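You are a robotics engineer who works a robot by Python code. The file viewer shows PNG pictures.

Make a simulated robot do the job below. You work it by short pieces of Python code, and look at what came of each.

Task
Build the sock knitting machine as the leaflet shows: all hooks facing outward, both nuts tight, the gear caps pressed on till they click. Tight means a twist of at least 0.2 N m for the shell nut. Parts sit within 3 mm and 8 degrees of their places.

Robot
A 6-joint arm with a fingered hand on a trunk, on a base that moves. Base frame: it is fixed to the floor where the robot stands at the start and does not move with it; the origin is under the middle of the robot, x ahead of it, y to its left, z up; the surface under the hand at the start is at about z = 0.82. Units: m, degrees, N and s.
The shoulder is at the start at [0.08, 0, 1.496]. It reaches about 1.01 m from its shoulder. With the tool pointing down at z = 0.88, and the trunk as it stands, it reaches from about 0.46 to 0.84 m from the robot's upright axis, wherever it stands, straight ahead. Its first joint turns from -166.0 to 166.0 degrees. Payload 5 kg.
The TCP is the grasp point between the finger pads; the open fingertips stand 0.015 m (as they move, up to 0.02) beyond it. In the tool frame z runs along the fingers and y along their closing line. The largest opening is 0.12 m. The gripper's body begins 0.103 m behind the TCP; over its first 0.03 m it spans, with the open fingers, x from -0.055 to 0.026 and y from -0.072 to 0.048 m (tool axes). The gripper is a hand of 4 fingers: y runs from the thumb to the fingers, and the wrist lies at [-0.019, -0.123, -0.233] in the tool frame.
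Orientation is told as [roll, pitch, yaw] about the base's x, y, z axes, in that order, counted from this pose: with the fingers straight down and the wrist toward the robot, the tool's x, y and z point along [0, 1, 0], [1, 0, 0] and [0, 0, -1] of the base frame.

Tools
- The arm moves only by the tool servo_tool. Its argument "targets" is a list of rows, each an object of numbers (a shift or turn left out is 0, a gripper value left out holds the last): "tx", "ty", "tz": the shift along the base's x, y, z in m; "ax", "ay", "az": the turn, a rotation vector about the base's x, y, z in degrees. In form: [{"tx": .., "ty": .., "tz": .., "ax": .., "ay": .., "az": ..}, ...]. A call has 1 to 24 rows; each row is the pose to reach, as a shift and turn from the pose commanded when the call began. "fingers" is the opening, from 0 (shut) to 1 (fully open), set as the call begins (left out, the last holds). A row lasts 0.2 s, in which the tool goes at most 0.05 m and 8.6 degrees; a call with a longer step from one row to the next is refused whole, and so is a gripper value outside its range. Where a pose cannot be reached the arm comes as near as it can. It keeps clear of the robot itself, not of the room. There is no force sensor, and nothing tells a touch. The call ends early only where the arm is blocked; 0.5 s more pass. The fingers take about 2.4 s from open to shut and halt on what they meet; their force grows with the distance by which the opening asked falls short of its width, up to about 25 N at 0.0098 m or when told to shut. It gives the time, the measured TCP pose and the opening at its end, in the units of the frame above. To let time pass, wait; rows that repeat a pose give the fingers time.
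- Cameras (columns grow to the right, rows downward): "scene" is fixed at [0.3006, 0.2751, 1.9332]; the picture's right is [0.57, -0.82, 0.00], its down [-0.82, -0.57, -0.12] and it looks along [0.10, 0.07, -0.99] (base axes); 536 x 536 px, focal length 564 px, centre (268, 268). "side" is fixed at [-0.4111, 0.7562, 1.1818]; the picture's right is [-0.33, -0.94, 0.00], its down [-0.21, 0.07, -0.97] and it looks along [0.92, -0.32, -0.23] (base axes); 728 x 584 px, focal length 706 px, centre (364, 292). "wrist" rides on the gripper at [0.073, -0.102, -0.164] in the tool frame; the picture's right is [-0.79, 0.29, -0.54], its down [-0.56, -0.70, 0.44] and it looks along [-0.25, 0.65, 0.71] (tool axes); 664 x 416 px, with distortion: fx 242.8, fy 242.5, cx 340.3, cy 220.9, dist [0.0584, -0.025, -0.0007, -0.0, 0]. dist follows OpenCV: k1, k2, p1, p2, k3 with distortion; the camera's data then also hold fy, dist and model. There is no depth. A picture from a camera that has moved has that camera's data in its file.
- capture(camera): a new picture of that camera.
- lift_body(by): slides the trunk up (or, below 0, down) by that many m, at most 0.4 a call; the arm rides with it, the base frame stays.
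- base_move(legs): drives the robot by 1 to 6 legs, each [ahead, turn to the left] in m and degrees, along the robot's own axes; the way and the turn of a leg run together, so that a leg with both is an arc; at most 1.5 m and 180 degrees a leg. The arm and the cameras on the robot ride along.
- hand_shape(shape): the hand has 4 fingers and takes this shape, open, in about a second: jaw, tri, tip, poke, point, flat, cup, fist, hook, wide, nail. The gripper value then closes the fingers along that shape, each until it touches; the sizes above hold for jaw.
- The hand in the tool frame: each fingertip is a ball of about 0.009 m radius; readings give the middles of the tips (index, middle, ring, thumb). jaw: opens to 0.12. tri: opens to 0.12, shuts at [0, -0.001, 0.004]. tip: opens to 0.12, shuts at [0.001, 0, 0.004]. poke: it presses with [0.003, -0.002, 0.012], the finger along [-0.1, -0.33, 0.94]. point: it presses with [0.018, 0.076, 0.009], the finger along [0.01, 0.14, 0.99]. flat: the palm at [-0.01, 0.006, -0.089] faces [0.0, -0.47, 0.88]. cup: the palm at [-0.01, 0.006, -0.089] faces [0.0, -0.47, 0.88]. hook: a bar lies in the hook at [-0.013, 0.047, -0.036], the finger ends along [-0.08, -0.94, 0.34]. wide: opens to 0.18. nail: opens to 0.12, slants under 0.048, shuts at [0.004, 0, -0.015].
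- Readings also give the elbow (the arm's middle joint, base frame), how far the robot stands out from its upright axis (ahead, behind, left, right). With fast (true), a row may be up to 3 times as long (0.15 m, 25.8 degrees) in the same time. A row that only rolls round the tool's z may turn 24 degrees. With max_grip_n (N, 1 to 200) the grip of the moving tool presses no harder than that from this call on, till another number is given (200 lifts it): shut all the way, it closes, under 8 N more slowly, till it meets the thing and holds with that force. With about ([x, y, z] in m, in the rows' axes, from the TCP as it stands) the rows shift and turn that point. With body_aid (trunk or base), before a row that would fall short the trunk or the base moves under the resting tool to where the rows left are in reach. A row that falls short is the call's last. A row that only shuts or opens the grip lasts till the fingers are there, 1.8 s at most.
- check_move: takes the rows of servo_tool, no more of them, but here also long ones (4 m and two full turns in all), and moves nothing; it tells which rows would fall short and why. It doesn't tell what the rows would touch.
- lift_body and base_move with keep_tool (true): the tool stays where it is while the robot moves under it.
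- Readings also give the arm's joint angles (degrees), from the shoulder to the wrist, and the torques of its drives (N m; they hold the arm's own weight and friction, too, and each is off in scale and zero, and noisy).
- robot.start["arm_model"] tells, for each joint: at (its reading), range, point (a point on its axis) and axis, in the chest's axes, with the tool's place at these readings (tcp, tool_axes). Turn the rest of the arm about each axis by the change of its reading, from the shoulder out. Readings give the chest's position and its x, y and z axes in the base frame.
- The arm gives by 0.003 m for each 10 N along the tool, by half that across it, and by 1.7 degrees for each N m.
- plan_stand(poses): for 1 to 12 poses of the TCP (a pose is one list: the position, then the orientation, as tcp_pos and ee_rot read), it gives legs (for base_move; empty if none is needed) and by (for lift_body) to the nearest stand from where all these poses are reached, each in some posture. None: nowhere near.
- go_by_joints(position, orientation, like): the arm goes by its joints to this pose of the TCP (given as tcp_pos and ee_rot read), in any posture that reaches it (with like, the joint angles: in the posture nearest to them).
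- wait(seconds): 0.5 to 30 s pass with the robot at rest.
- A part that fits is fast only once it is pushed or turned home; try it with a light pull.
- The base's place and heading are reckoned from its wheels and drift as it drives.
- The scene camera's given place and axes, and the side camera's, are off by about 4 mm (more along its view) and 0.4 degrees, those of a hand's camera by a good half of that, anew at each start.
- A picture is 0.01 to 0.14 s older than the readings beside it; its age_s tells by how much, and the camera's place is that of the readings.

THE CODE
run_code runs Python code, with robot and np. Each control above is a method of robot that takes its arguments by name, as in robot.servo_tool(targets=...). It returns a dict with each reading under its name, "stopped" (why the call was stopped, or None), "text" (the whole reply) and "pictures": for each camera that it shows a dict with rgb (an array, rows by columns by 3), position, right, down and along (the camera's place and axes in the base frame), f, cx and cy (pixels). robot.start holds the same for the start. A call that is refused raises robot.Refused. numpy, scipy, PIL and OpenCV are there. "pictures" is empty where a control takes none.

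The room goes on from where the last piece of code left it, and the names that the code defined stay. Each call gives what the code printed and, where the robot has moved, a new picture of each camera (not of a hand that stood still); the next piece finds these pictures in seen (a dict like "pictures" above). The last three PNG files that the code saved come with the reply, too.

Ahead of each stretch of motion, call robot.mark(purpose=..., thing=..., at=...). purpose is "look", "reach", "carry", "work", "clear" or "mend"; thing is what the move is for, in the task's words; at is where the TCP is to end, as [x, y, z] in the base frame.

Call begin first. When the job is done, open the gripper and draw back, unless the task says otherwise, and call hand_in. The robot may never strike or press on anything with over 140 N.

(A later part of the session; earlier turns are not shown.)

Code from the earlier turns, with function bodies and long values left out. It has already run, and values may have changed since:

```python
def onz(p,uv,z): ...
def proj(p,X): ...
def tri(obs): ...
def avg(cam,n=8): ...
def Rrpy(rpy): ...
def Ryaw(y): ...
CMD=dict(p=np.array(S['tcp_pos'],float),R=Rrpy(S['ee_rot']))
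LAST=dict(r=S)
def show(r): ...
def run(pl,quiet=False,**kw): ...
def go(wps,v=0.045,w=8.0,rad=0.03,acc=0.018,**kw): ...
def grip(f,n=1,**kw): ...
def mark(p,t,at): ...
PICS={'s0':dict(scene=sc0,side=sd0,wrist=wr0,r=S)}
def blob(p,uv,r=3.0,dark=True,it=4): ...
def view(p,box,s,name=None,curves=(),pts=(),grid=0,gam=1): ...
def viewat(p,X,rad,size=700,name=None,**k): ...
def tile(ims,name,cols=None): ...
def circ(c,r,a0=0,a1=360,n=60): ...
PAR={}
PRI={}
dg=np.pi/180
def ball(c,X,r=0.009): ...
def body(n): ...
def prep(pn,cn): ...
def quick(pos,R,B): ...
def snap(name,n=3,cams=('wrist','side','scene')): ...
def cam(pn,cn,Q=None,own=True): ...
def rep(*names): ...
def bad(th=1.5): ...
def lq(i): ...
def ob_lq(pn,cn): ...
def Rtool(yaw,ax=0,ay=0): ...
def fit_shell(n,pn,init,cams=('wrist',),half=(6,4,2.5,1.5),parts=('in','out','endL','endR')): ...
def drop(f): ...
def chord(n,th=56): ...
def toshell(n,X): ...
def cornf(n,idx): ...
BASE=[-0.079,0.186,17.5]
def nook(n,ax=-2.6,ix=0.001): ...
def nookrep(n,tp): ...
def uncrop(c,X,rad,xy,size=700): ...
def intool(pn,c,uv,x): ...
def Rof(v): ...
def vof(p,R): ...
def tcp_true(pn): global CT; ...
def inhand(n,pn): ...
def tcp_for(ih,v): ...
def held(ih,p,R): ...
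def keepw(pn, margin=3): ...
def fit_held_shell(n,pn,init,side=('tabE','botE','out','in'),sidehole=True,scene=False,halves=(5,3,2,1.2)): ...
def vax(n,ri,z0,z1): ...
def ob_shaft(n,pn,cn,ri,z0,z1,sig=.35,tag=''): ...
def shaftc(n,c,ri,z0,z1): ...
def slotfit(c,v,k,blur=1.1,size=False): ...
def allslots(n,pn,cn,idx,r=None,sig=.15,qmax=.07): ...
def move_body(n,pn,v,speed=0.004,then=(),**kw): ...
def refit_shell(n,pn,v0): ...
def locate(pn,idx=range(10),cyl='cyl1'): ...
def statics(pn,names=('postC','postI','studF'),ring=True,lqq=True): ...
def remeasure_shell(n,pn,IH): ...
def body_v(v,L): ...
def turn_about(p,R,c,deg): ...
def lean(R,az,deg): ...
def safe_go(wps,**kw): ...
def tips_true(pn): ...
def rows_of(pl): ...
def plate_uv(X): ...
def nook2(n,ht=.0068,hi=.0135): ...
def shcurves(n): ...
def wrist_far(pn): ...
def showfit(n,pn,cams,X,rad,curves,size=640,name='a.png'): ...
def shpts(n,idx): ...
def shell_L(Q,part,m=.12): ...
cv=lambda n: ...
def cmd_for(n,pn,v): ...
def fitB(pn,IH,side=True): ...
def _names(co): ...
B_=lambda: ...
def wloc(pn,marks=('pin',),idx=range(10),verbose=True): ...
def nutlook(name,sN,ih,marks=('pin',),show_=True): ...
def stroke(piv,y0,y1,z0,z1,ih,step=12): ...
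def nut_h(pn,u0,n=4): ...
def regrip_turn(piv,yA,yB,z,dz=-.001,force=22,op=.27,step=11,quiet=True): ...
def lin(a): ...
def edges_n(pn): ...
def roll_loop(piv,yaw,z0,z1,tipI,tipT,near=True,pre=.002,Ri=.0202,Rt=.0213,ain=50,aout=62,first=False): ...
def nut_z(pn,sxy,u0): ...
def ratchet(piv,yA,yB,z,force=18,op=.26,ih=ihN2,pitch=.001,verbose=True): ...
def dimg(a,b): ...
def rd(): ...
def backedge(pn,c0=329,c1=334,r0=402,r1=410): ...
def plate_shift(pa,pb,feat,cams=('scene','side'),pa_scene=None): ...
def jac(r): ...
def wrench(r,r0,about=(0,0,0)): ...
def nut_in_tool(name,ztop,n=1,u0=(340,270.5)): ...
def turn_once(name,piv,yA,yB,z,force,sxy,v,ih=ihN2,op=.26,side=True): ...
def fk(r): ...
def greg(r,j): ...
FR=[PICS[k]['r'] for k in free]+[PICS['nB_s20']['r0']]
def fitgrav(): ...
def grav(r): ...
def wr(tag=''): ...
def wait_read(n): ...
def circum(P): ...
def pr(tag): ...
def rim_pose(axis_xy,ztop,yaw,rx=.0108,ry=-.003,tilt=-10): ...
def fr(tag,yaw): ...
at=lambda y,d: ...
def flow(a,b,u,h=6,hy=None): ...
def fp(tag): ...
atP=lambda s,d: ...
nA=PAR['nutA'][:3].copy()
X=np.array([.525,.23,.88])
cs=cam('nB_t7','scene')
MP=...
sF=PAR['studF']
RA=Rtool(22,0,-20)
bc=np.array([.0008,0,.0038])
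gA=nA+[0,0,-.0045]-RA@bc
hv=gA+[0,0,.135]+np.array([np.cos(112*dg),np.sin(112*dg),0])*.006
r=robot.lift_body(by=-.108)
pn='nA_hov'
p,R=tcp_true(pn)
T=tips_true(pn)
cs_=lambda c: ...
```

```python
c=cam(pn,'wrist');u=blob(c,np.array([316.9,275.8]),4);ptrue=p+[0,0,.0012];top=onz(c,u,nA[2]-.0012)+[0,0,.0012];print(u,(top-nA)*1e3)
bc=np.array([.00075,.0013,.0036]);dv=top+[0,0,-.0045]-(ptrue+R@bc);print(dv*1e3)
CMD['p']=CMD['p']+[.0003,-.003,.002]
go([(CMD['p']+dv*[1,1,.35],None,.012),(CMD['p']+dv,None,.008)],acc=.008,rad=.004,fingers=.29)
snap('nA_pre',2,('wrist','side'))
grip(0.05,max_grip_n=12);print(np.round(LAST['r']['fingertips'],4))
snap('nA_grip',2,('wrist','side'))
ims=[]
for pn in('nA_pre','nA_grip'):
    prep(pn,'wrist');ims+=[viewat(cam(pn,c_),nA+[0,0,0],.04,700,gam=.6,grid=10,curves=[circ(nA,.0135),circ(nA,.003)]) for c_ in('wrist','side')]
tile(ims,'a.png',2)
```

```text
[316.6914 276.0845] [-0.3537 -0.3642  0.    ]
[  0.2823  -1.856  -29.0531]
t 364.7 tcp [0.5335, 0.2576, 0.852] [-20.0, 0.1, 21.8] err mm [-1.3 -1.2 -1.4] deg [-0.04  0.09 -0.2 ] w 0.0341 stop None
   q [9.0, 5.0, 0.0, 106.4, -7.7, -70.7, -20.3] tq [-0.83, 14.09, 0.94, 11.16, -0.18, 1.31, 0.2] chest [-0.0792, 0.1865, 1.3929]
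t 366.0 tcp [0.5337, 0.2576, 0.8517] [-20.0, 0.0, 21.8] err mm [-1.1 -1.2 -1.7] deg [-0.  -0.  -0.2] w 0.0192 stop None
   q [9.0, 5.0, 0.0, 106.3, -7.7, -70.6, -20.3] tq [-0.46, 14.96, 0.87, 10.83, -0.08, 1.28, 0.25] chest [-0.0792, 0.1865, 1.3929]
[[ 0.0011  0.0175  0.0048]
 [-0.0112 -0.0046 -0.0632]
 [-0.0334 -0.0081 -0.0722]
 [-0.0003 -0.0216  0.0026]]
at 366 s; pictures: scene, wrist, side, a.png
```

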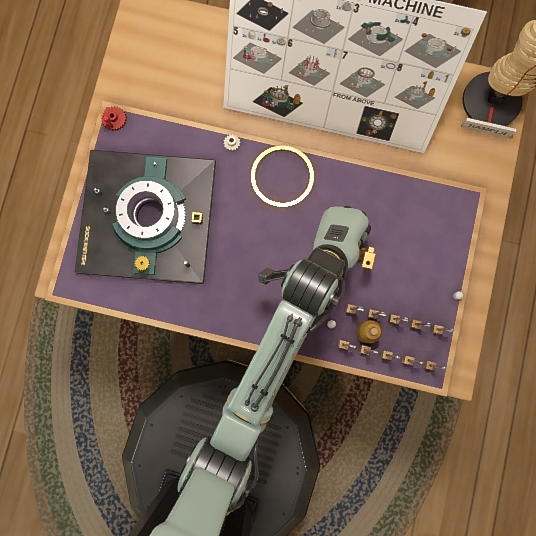

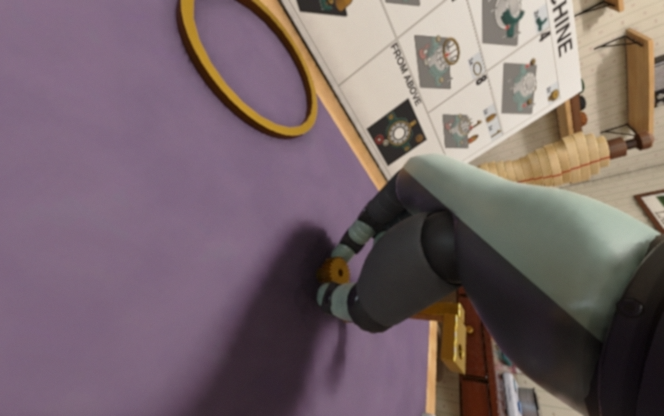

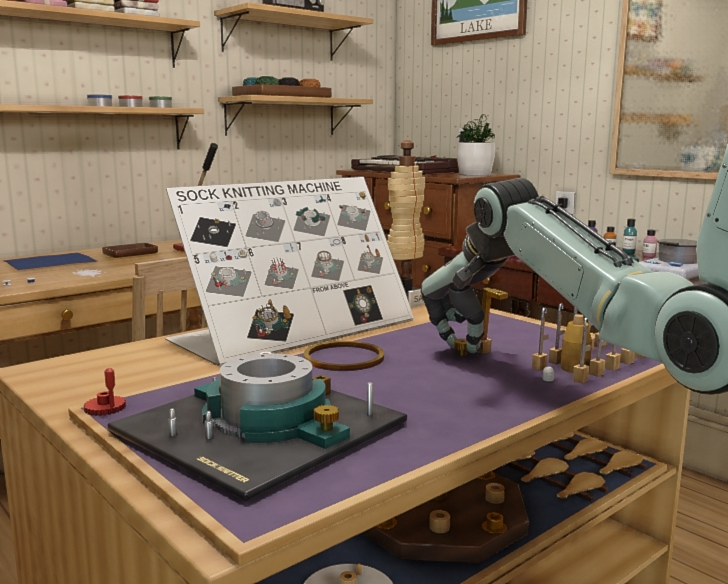

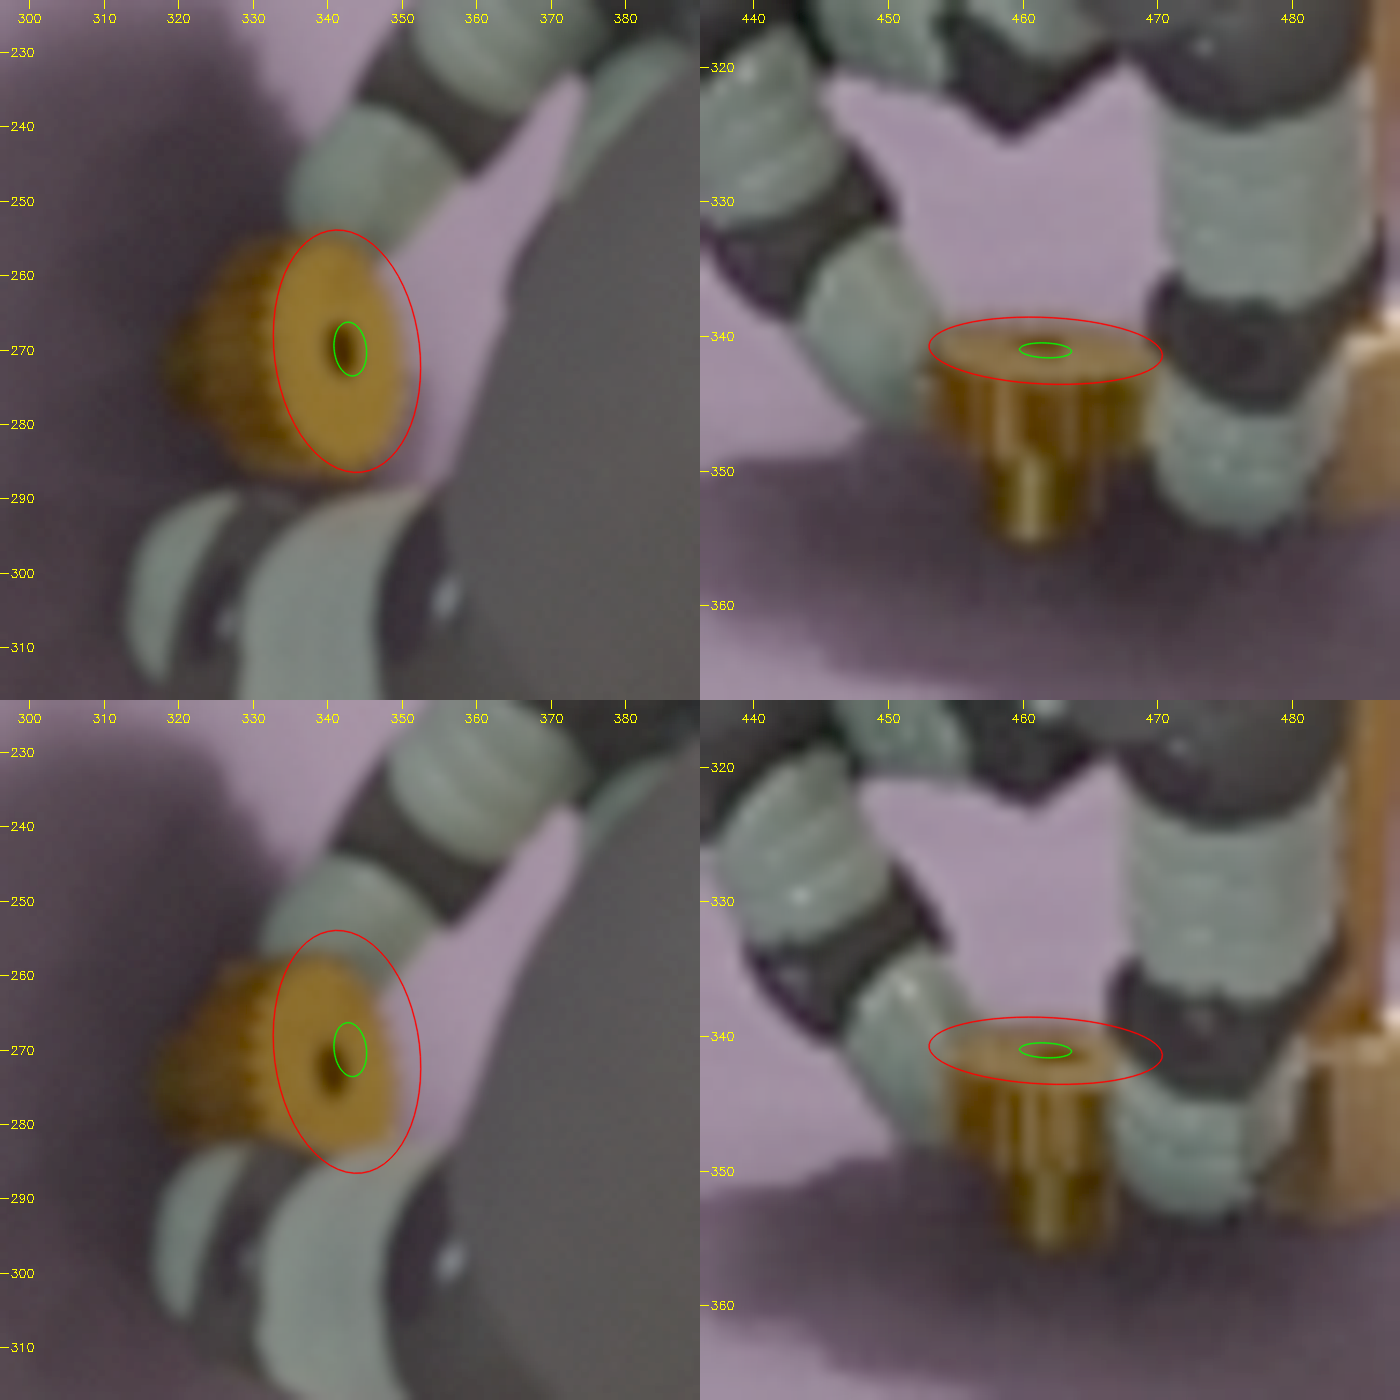

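```python
PICS['nA_grip']['scene']=avg('scene',3);PICS['nA_grip']['side']=avg('side',3)
for cn in('scene','side'): prep('nA_grip',cn)
def plate_shift(pa,pb,feats):
    J=[];rr=[];C=PAR['cyl2'][:3]
    for cn,nm,X,h in feats:
        c=cam(pa,cn);u=proj(c,X);d,q=flow(PICS[pa][cn],PICS[pb][cn],u,h);print(cn,nm,np.round(d,2),round(q,2),end='; ')
        if q<.35:
            G=np.array([[1,0,0],[0,1,0],[-(X-C)[1],(X-C)[0],0]]);J.append(np.array([(proj(c,X+1e-4*g)-u)/1e-4 for g in G]).T);rr.append(d)
    J=np.vstack(J);rr=np.concatenate(rr);s=np.linalg.lstsq(J,rr,rcond=None)[0];print('\nshift mm',s[:2]*1e3,'deg',s[2]/dg,'res',np.round(rr-J@s,2));return s
cs=cam('nB_hov','scene');cS=cam('nB_hov','side')
feats=[('scene',k,PAR[k][:3],5) for k in('postC','postI','pin','studF')]+[('scene','sock',PAR['sock'][:3],8),('scene','text',onz(cs,np.array([85.,246]),.8465),9),('side','text',onz(cS,np.array([220.,470]),.8465),10),('side','postC',PAR['postC'][:3]-[0,0,.008],6),('side','postI',PAR['postI'][:3]-[0,0,.008],6),('side','corner',onz(cS,np.array([245.,492]),.8465),6)]
sP=plate_shift('nB_hov','nA_grip',feats)
sC=plate_shift('nB_hov','nA_grip',[('scene','slot%d'%k,body('cyl2')(PAR,[.046*np.cos(k*36*dg),.046*np.sin(k*36*dg),0]),4) for k in range(10)]+[('side','slot%d'%k,body('cyl2')(PAR,[.046*np.cos(k*36*dg),.046*np.sin(k*36*dg),0]),4) for k in(2,3,4,5,6)])
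```

```text
scene postC [ 0.23 -0.04] 0.31; scene postI [ 0.36 -0.24] 0.35; scene pin [ 0.64 -0.79] 0.17; scene studF [ 0.42 -1.14] 0.39; scene sock [ 0.33 -0.72] 0.24; scene text [ 0.4  -0.27] 0.25; side text [ 0.22 -0.49] 0.07; side postC [-0.01 -0.37] 0.12; side postI [ 0.02 -0.14] 0.19; side corner [ 0.42 -0.57] 0.06; 
shift mm [1.1606 0.0895] deg 0.22941435312726674 res [ 0.01  0.26  0.1  -0.11 -0.   -0.03 -0.04 -0.02 -0.08 -0.04  0.05 -0.13  0.05  0.16 -0.06  0.  ]
scene slot0 [ 0.08 -0.51] 0.15; scene slot1 [ 0.16 -0.44] 0.15; scene slot2 [ 0.19 -0.43] 0.11; scene slot3 [ 0.22 -0.39] 0.19; scene slot4 [ 0.33 -0.52] 0.08; scene slot5 [ 0.26 -0.58] 0.21; scene slot6 [ 0.39 -0.5 ] 0.12; scene slot7 [ 0.23 -0.42] 0.11; scene slot8 [-0.05 -0.52] 0.25; scene slot9 [ 0.19 -0.59] 0.07; side slot2 [-0.28 -0.24] 0.16; side slot3 [-0.28 -0.27] 0.12; side slot4 [-0.48 -0.31] 0.13; side slot5 [-0.35 -0.32] 0.1; side slot6 [-0.18 -0.52] 0.18; 
shift mm [0.9897 0.2366] deg 0.1372382927952743 res [-0.07 -0.01 -0.01  0.02 -0.    0.01 -0.01  0.05  0.07 -0.06 -0.02 -0.08  0.12  0.04 -0.01  0.13 -0.25  0.03  0.02 -0.06  0.03 -0.02 -0.   -0.01 -0.19 -0.04
 -0.01 -0.03  0.21 -0.25]
at 366 s; pictures: none, as the robot has not moved
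```

```python
def shift_pars(names,s):
    C=PAR['cyl2'][:3].copy()
    for n in names:
        v=PAR[n];d=v[:3]-C;v[:2]+=s[:2]+s[2]*np.array([-d[1],d[0]])
        if len(v)==6: v[5]+=s[2]
        PRI[n]=(v.copy(),PRI[n][1])
print(PAR['sock'],PAR['postC'],PAR['pin'])
shift_pars(['postC','postI','pin','studF','studN','sock','SN','SF'],sP);shift_pars(['cyl2'],sC)
pn='nA_grip';c=cam(pn,'wrist');p,R=tcp_true(pn);u=blob(c,np.array([341.2,272.7]),4)
topn=onz(c,u,nA[2]-.0010);ihA=(topn-p)@R;print(u,ihA*1e3)
sF=PAR['studF'].copy();Rn=Rtool(135,0,-20);ph=sF+[0,0,.0035+.022]-Rn@ihA;pc=CMD['p'].copy();print(ph)
mark('carry','far nut',ph-[0,0,.012])
r=safe_go([(pc+[-.003,.008,.025],None,.015),([.515,.36,.915],Rtool(50,0,-20)),([.485,.59,.912],Rtool(118,0,-20)),(ph+[0,0,.005],Rn,.025),(ph,Rn,.008)],rad=.03,acc=.012);FR.append(r)
snap('nA_over');pn='nA_over';wloc(pn)
print(np.round(LAST['r']['fingertips'],4))
p,R=tcp_true(pn);top=p+R@ihA;c=cam(pn,'wrist');u=blob(c,proj(c,top),4);top2=onz(c,u,top[2]);print(u,(top-sF)*1e3,(top2-sF)*1e3)
tile([viewat(cam(pn,c_),sF+[0,0,.008],.035,900,gam=.6,grid=5,curves=[circ(top2,.0135),circ(top2,.003),circ(sF,.003),circ(top2-[0,0,.0215],.00675),circ(sF-[0,0,.013],.003)]) for c_ in('wrist','side')],'a.png')
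```

```text
[0.4077 0.5227 0.8676] [0.3401 0.7125 0.8764] [0.3233 0.4853 0.8852]
[340.6153 272.8018] [-1.1902 -0.0555 -0.8025]
[0.4474 0.6517 0.8942]
t 370.4 tcp [0.4474, 0.6502, 0.8908] [-19.7, 0.3, 134.6] err mm [ 0.  -1.5 -3.4] deg [-0.42  0.   -0.4 ] w 0.0192 stop None
   q [-14.9, 31.3, 0.0, 74.1, 40.1, -94.0, -102.0] tq [-0.16, 22.99, 1.0, 10.7, 1.51, 0.34, 0.18] chest [-0.079, 0.1866, 1.3929]
0:(-0.07,0.06 q0.03) 1:(0.03,-0.04 q0.02) 2:(0.14,-0.10 q0.03) 3:(0.00,0.08 q0.03) 4:(-0.11,0.03 q0.03) 5:(-0.01,-0.00 q0.02) 6:(0.06,-0.04 q0.02) 7:(-0.01,0.04 q0.03) 8:(0.01,-0.01 q0.03) 9:(0.01,0.04 q0.04) [array([-5.44, -1.24])] 
true-read [ 0.57 -1.29  1.44] true-cmd [ 0.61 -2.83 -1.93]
[[ 0.0011  0.0175  0.0048]
 [-0.0111 -0.0027 -0.0687]
 [-0.0324 -0.0055 -0.0779]
 [-0.0003 -0.0216  0.0026]]
[339.975  272.4724] [ 0.6082 -2.8238 23.5664] [ 0.1872 -3.5807 23.5664]
at 370 s; pictures: scene, wrist, side, a.png
```

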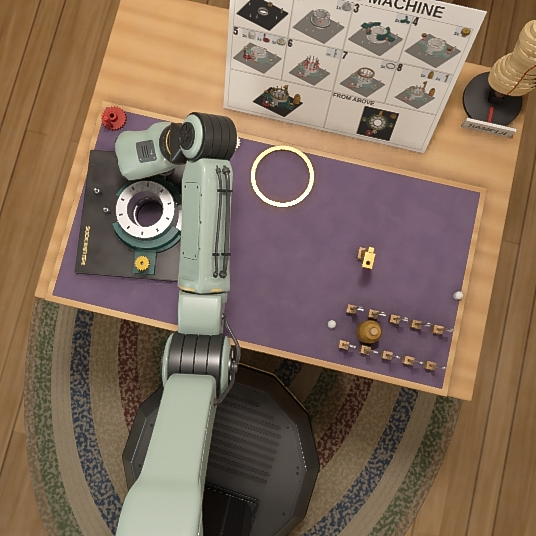

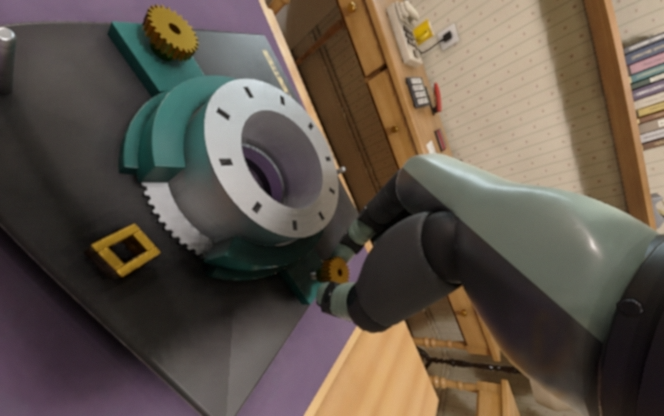

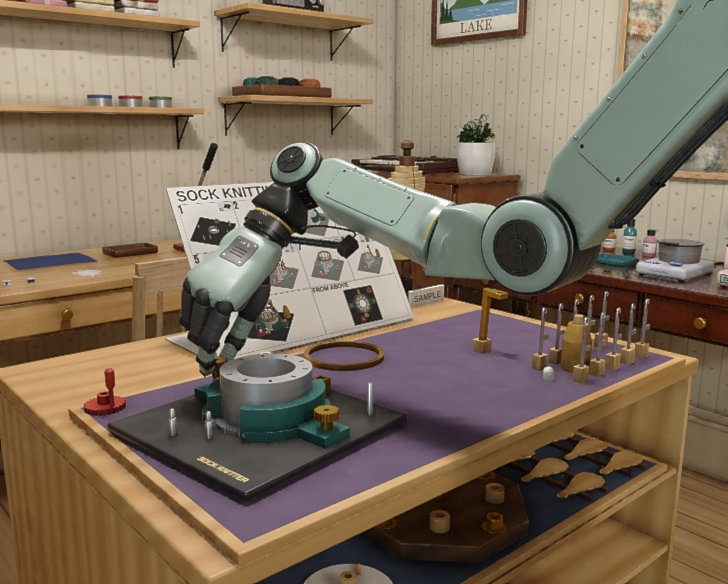

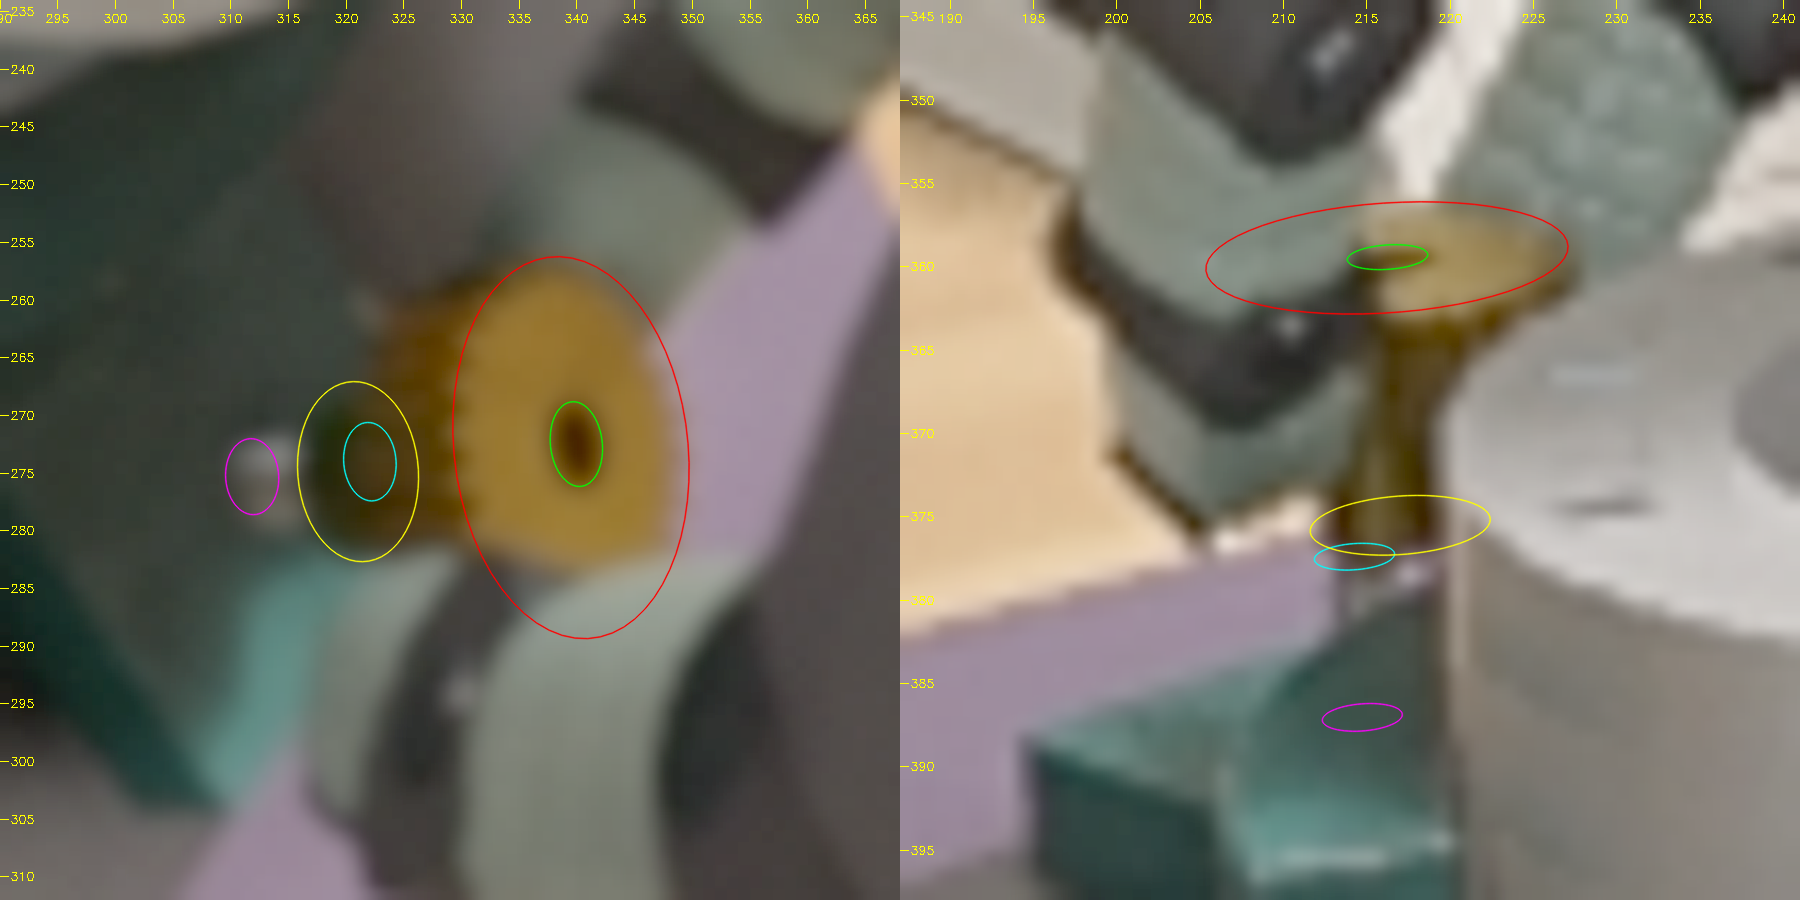

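```python
drop(lambda k:k[1]==pn and k[0]=='pin');wloc(pn,marks=())
p,R=tcp_true(pn);top=p+R@ihA;c=cam(pn,'wrist');u=blob(c,proj(c,top),4);top2=onz(c,u,top[2]);print(u,(top2-sF)*1e3)
cur=[circ(sF,.003),circ(sF-[0,0,.013],.003)]
tile([view(cam('nA_grip','side'),(203,365,228,395),20,gam=.7,grid=2,curves=cur),view(cam(pn,'side'),(203,355,228,385),20,gam=.6,grid=2,curves=cur+[circ(top2,.003),circ(top2-[0,0,.0215],.00675)]),viewat(cam('nA_grip','scene'),sF,.02,600,gam=.8,grid=2,curves=cur)],'a.png')
for k in('nA_grip',pn):
    a=PICS[k]['side']['rgb'].astype(float);print(k);print(np.round(a[372:383,210:222,2]).astype(int))
```

```text
0:(-0.08,0.07 q0.03) 1:(0.02,-0.03 q0.02) 2:(0.14,-0.10 q0.03) 3:(0.00,0.09 q0.03) 4:(-0.10,0.03 q0.03) 5:(-0.01,-0.00 q0.02) 6:(0.06,-0.04 q0.02) 7:(-0.01,0.04 q0.03) 8:(0.00,-0.02 q0.03) 9:(-0.00,0.04 q0.04) [] 
true-read [ 0.6  -1.35  1.46] true-cmd [ 0.63 -2.88 -1.92]
[339.975  272.4724] [ 0.2131 -3.6325 23.5809]
nA_grip
[[116 118 121 124 129 135 138 143 149 159 172 181]
 [128 134 138 141 145 147 151 156 160 146 143 182]
 [144 146 151 154 159 142 130 105 106 101 108 157]
 [156 140 128 104 105 105 108 108 111 108  98  98]
 [105 104 104 105 111 115 116 121 121 115 101  73]
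 [109 112 116 139 153 146 124 119 120 114 100  73]
 [121 120 106  96 147 120 101 114 120 114  99  73]
 [122 117  99  88 152 147 115 115 115 113  99  72]
 [119 118 103  91 134 123 114 117 115 111  99  69]
 [118 116 103 106 117 113 111 113 110 109 100  67]
 [115 122 117 114 115 113 114 113 111 108 101  67]]
nA_over
[[ 34  38  38  18   8  22   6   0   3  60 136 139]
 [ 49  52  23   3   7  20   8   1   2  53 129 149]
 [128 126  43   0   5  18   9   0   0  33 105 130]
 [172 137  42   0   9  20  13   7   0  30  92  88]
 [112 100  48  10   9  22  16  16  15  39  92  70]
 [107 116 104  41  16  18  29  64  60  63  92  70]
 [120 121 108  49  42  35  62 117  83  51  91  68]
 [119 119  98  59  63  60  63  60  37  39  92  67]
 [118 119 105  56  66  42  33  28  23  34  84  63]
 [117 120  97  53  38  29  31  31  24  35  81  59]
 [114 106  65  35  30  32  31  31  25  36  82  59]]
at 370 s; pictures: a.png
```

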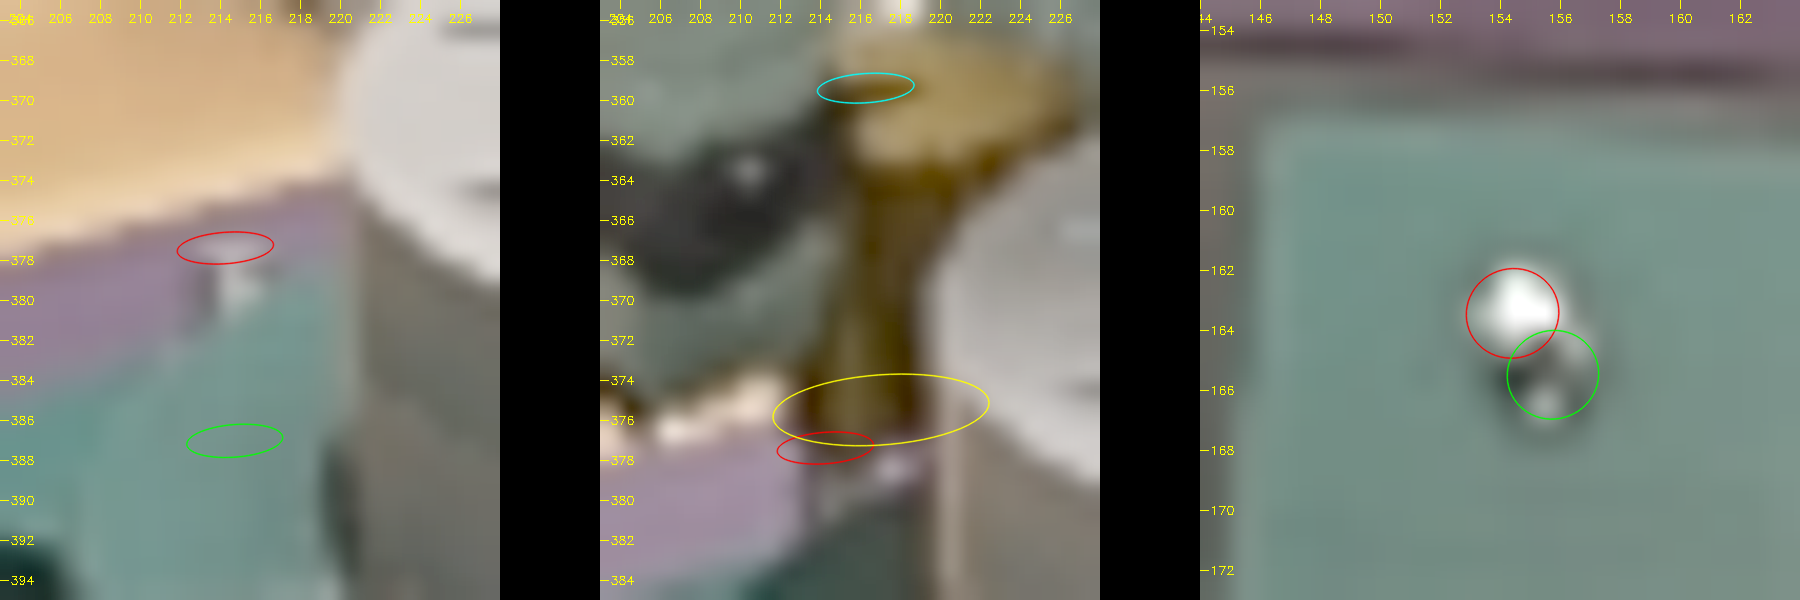

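```python
PAR['studF'][:2]+=[.0003,-.0003];sF=PAR['studF'].copy()
pc=CMD['p'].copy();Rc=CMD['R'].copy();sh=np.array([.0002,.0039,0])
r=run([(pc+sh*.55+[0,0,.0003],Rc),(pc+sh+[0,0,.0002],Rc),(pc+sh+[0,0,-.001],Rc),(pc+sh+[0,0,-.003],Rc),(pc+sh+[0,0,-.005],Rc),(pc+sh+[0,0,-.007],Rc)])
def nutlook2(name,sxy,ih,size=800):
    snap(name,2,('wrist','side'));pn=name;wloc(pn,(),verbose=False)
    p,R=tcp_true(pn);top=p+R@ih;c=cam(pn,'wrist');u=blob(c,proj(c,top),4);top2=onz(c,u,top[2])
    print('true-cmd',np.round((p-CMD['p'])*1e3,2),'hole px',np.round(u,2),'pred',np.round(proj(c,top),2),'top-stud',np.round((top2-sxy)*1e3,2));wr()
    tile([viewat(cam(pn,c_),sxy+[0,0,.005],.035,size,gam=.6,grid=5,curves=[circ(top2,.0135),circ(top2,.003),circ(sxy,.003),circ(top2-[0,0,.0215],.00675),circ(sxy-[0,0,.013],.003)]) for c_ in('wrist','side')],'a.png')
    return top2
fitgrav();nutlook2('nA_on',sF,ihA);
```

```text
t 371.9 tcp [0.4488, 0.6552, 0.8891] [-19.7, 0.3, 134.5] err mm [ 1.2 -0.4  1.9] deg [-0.42  0.   -0.5 ] w 0.0192 stop None
   q [-15.2, 31.6, 0.0, 72.9, 40.0, -92.9, -102.3] tq [-0.84, 20.67, 1.0, 8.3, 0.96, -0.2, 0.33] chest [-0.0794, 0.1864, 1.393]
0 rank 1 rms 0.328 [ 0.04 -0.44 -0.21  0.39  0.37  0.39  0.19  0.27 -0.18  0.26]
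1 rank 11 rms 0.612 [ 0.03  0.45  0.    0.37  0.62 -0.21  0.5   0.01 -0.24 -0.38]
3 rank 9 rms 0.304 [ 0.17 -0.49 -0.38  0.03 -0.04  0.08 -0.46  0.19 -0.2   0.25]
4 rank 7 rms 0.087 [ 0.06 -0.09 -0.06 -0.04  0.12 -0.07  0.09  0.06 -0.05  0.16]
5 rank 5 rms 0.076 [ 0.01 -0.03 -0.09 -0.13  0.03  0.    0.    0.    0.06 -0.05]
6 rank 3 rms 0.043 [-0.    0.05  0.07  0.04  0.   -0.03  0.02 -0.02  0.05 -0.03]
true-cmd [ 1.21 -1.68  2.03] hole px [341.17 272.66] pred [340.62 272.8 ] top-stud [ 1.15  3.28 20.53]
 t 371.9 yaw 134 F [2.8 0.8 3.4] Tz -0.04 w 0.0192 [[1.1, 17.5, 4.8], [-0.3, -21.6, 2.6]] err [-1.2 -1.2 -1.6]
at 372 s; pictures: scene, wrist, side, a.png
```

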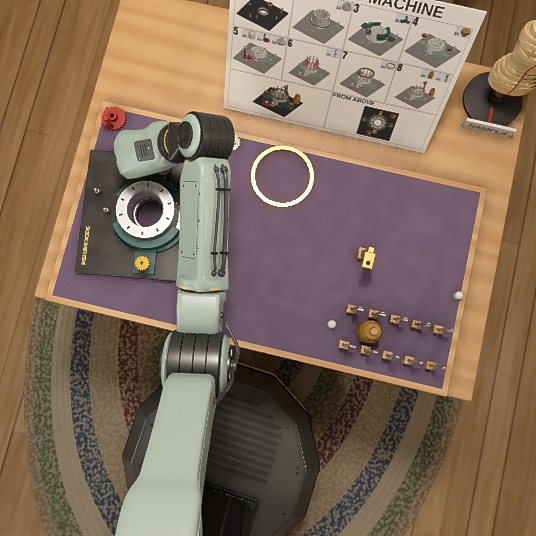

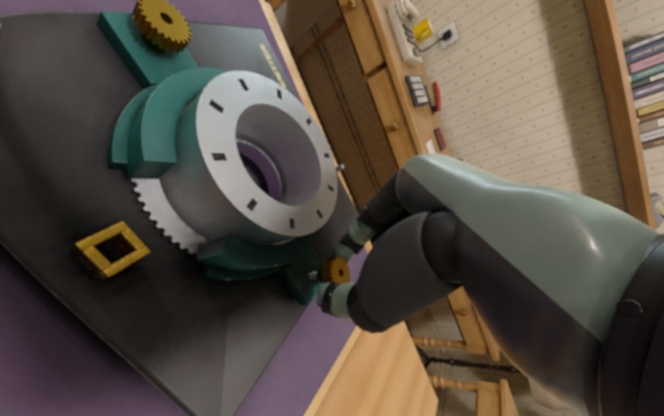

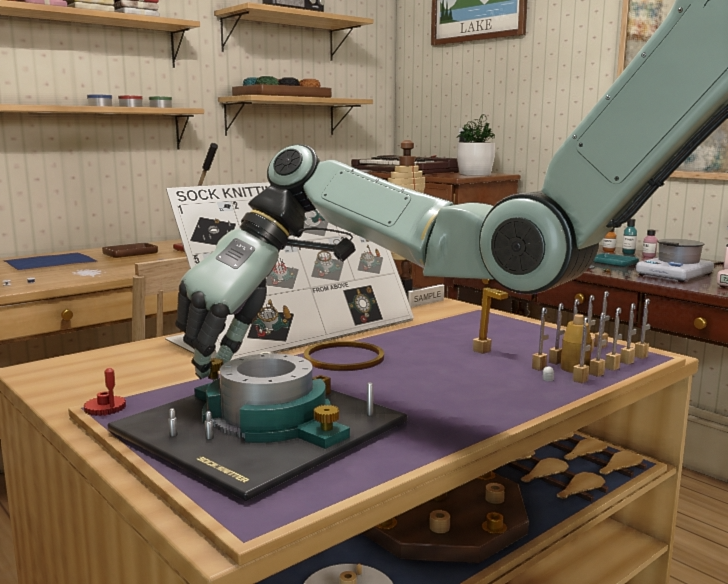

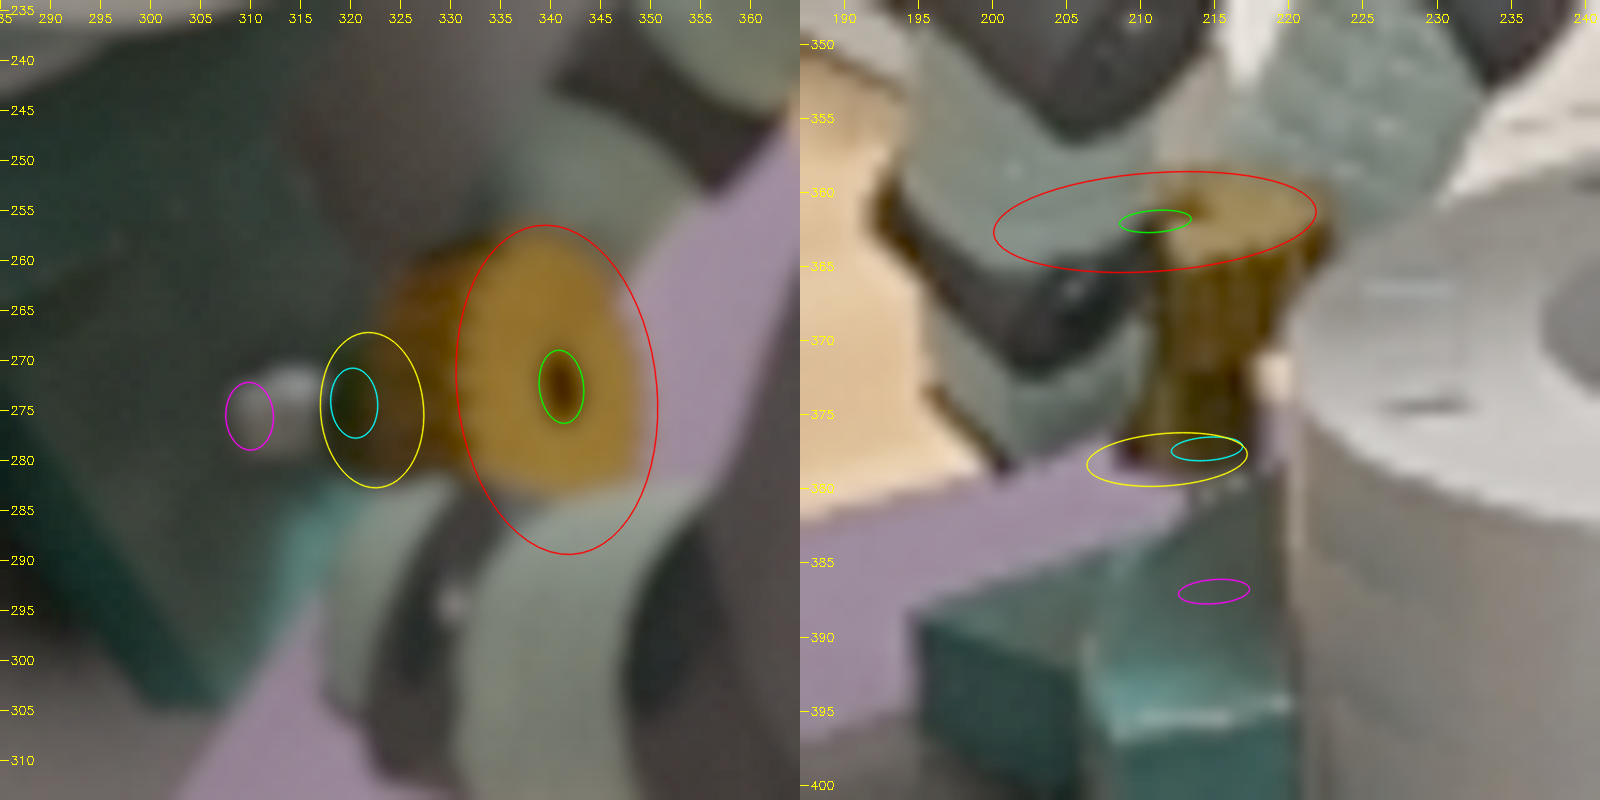

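```python
pn='nA_on'
Xt=tri([(cam(pn,'wrist'),np.array([341.17,272.66])),(cam(pn,'side'),np.array([212.3,361.3]))]) if 0 else None
def tri2(L):
    A=np.zeros((3,3));b=np.zeros(3)
    for c_,u_ in L:
        d=onz(c_,np.array(u_,float),0.)-c_['position'];d/=np.linalg.norm(d);w=1/np.linalg.norm(c_['position']-sF)**2*c_['f']**2;M=(np.eye(3)-np.outer(d,d))*w;A+=M;b+=M@c_['position']
    return np.linalg.solve(A,b)
Xt=tri2([(cam(pn,'wrist'),(341.17,272.66)),(cam(pn,'side'),(212.3,361.3))]);print((Xt-sF)*1e3)
Xb=tri2([(cam(pn,'wrist'),(322.3,274.8)),(cam(pn,'side'),(213.2,377.4))]);print((Xb-sF)*1e3)
Xs=tri2([(cam(pn,'wrist'),(314,275.2)),(cam(pn,'side'),(214.7,382.5))]);print((Xs-sF)*1e3)
view(cam(pn,'wrist'),(300,255,355,295),24,'a.png',gam=.45,grid=2,curves=[circ(Xt,.012),circ(Xt-[0,0,.022],.006),circ(sF,.003),circ(sF-[0,0,.013],.003)]);
```

```text
[ 0.9328  1.8133 21.5275]
[0.7903 1.8029 0.127 ]
[ 0.1016 -0.2668 -7.3904]
at 372 s; pictures: a.png
```

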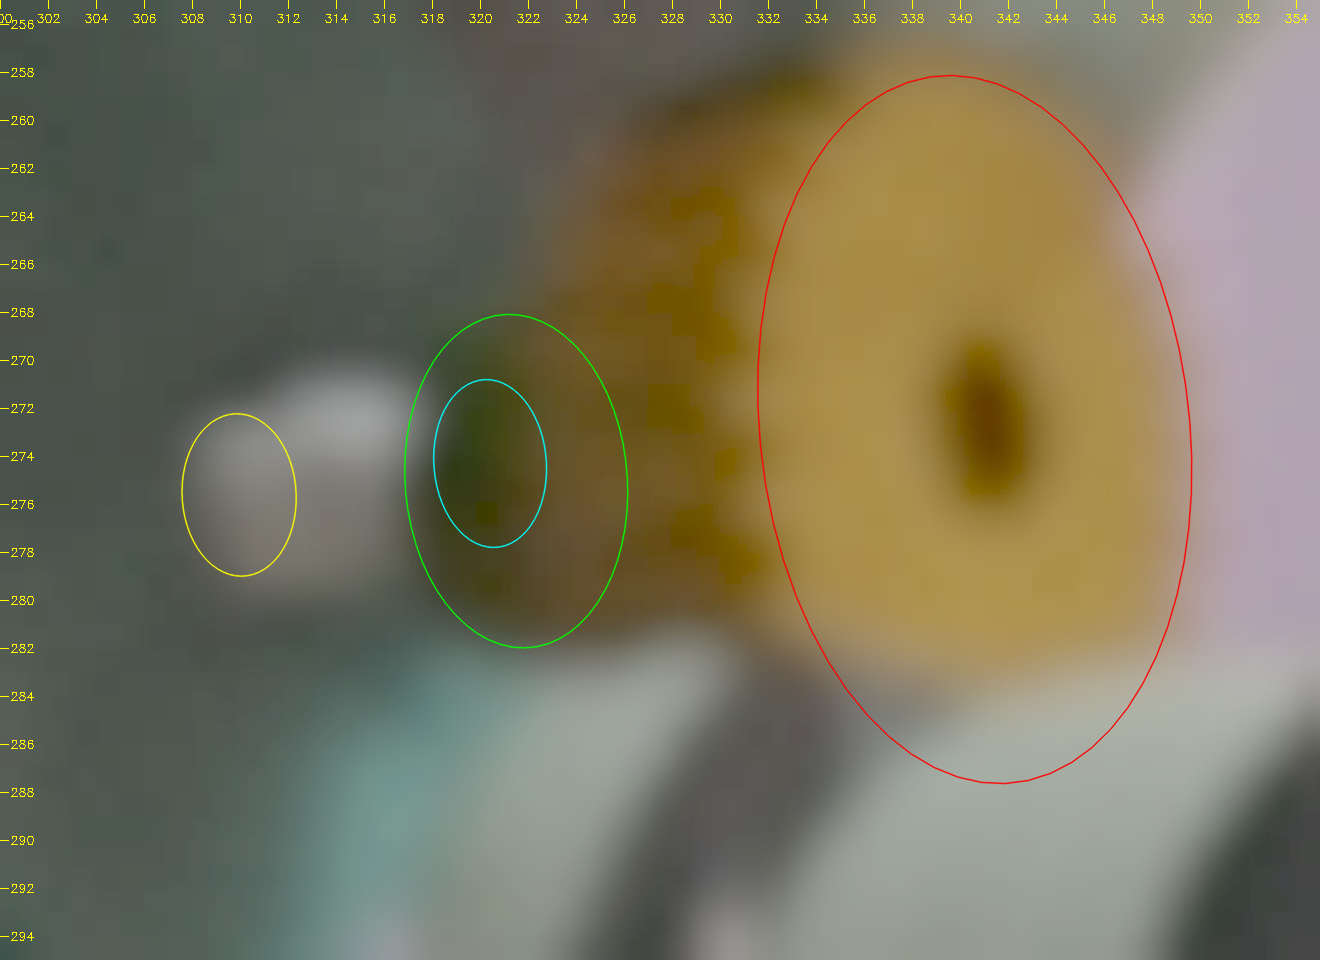

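```python
import inspect
top2=nutlook2('nF_a',sF,ihA)
```

```text
true-cmd [ 1.22 -1.69  2.05] hole px [341.18 272.69] pred [340.62 272.8 ] top-stud [ 1.18  3.28 20.55]
 t 371.9 yaw 134 F [2.8 0.8 3.4] Tz -0.04 w 0.0192 [[1.1, 17.5, 4.8], [-0.3, -21.6, 2.6]] err [-1.2 -1.2 -1.6]
at 372 s; pictures: a.png
```

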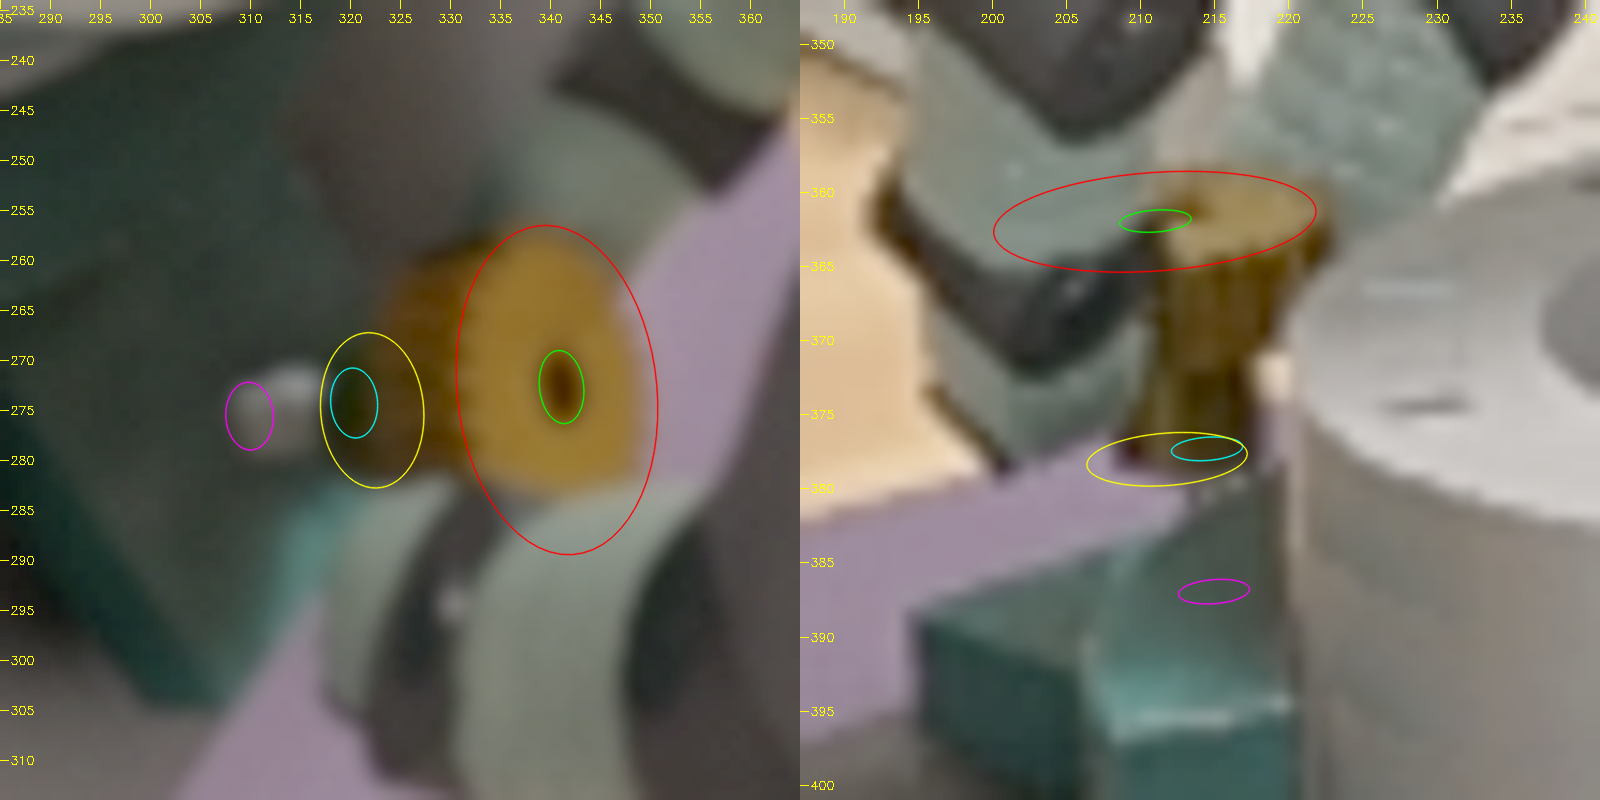

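```python
p0=CMD['p'].copy();R_=CMD['R'].copy()
mark('mend','far nut',p0+[-.0008,-.002,.0045])
run([(p0+[0,0,.003],R_),(p0+[-.0004,-.001,.0048],R_),(p0+[-.0008,-.002,.0048],R_)])
top2=nutlook2('nF_b',sF,ihA)
```

```text
t 372.9 tcp [0.4475, 0.6545, 0.8918] [-19.6, 0.3, 134.5] err mm [ 0.7  0.9 -0.2] deg [-0.49  0.07 -0.5 ] w 0.0192 stop None
   q [-15.1, 31.4, 0.0, 73.8, 40.0, -93.6, -101.9] tq [-0.48, 23.77, 1.05, 10.43, 1.51, 0.41, 0.25] chest [-0.0791, 0.1867, 1.3929]
true-cmd [ 0.58 -1.63 -0.64] hole px [340.24 272.46] pred [340.62 272.8 ] top-stud [-0.68  0.16 22.66]
 t 372.9 yaw 134 F [-0.1  0.3 -0.5] Tz -0.05 w 0.0192 [[1.1, 17.5, 4.8], [-0.3, -21.6, 2.6]] err [-1.   0.1  0.5]
at 373 s; pictures: scene, wrist, side, a.png
```

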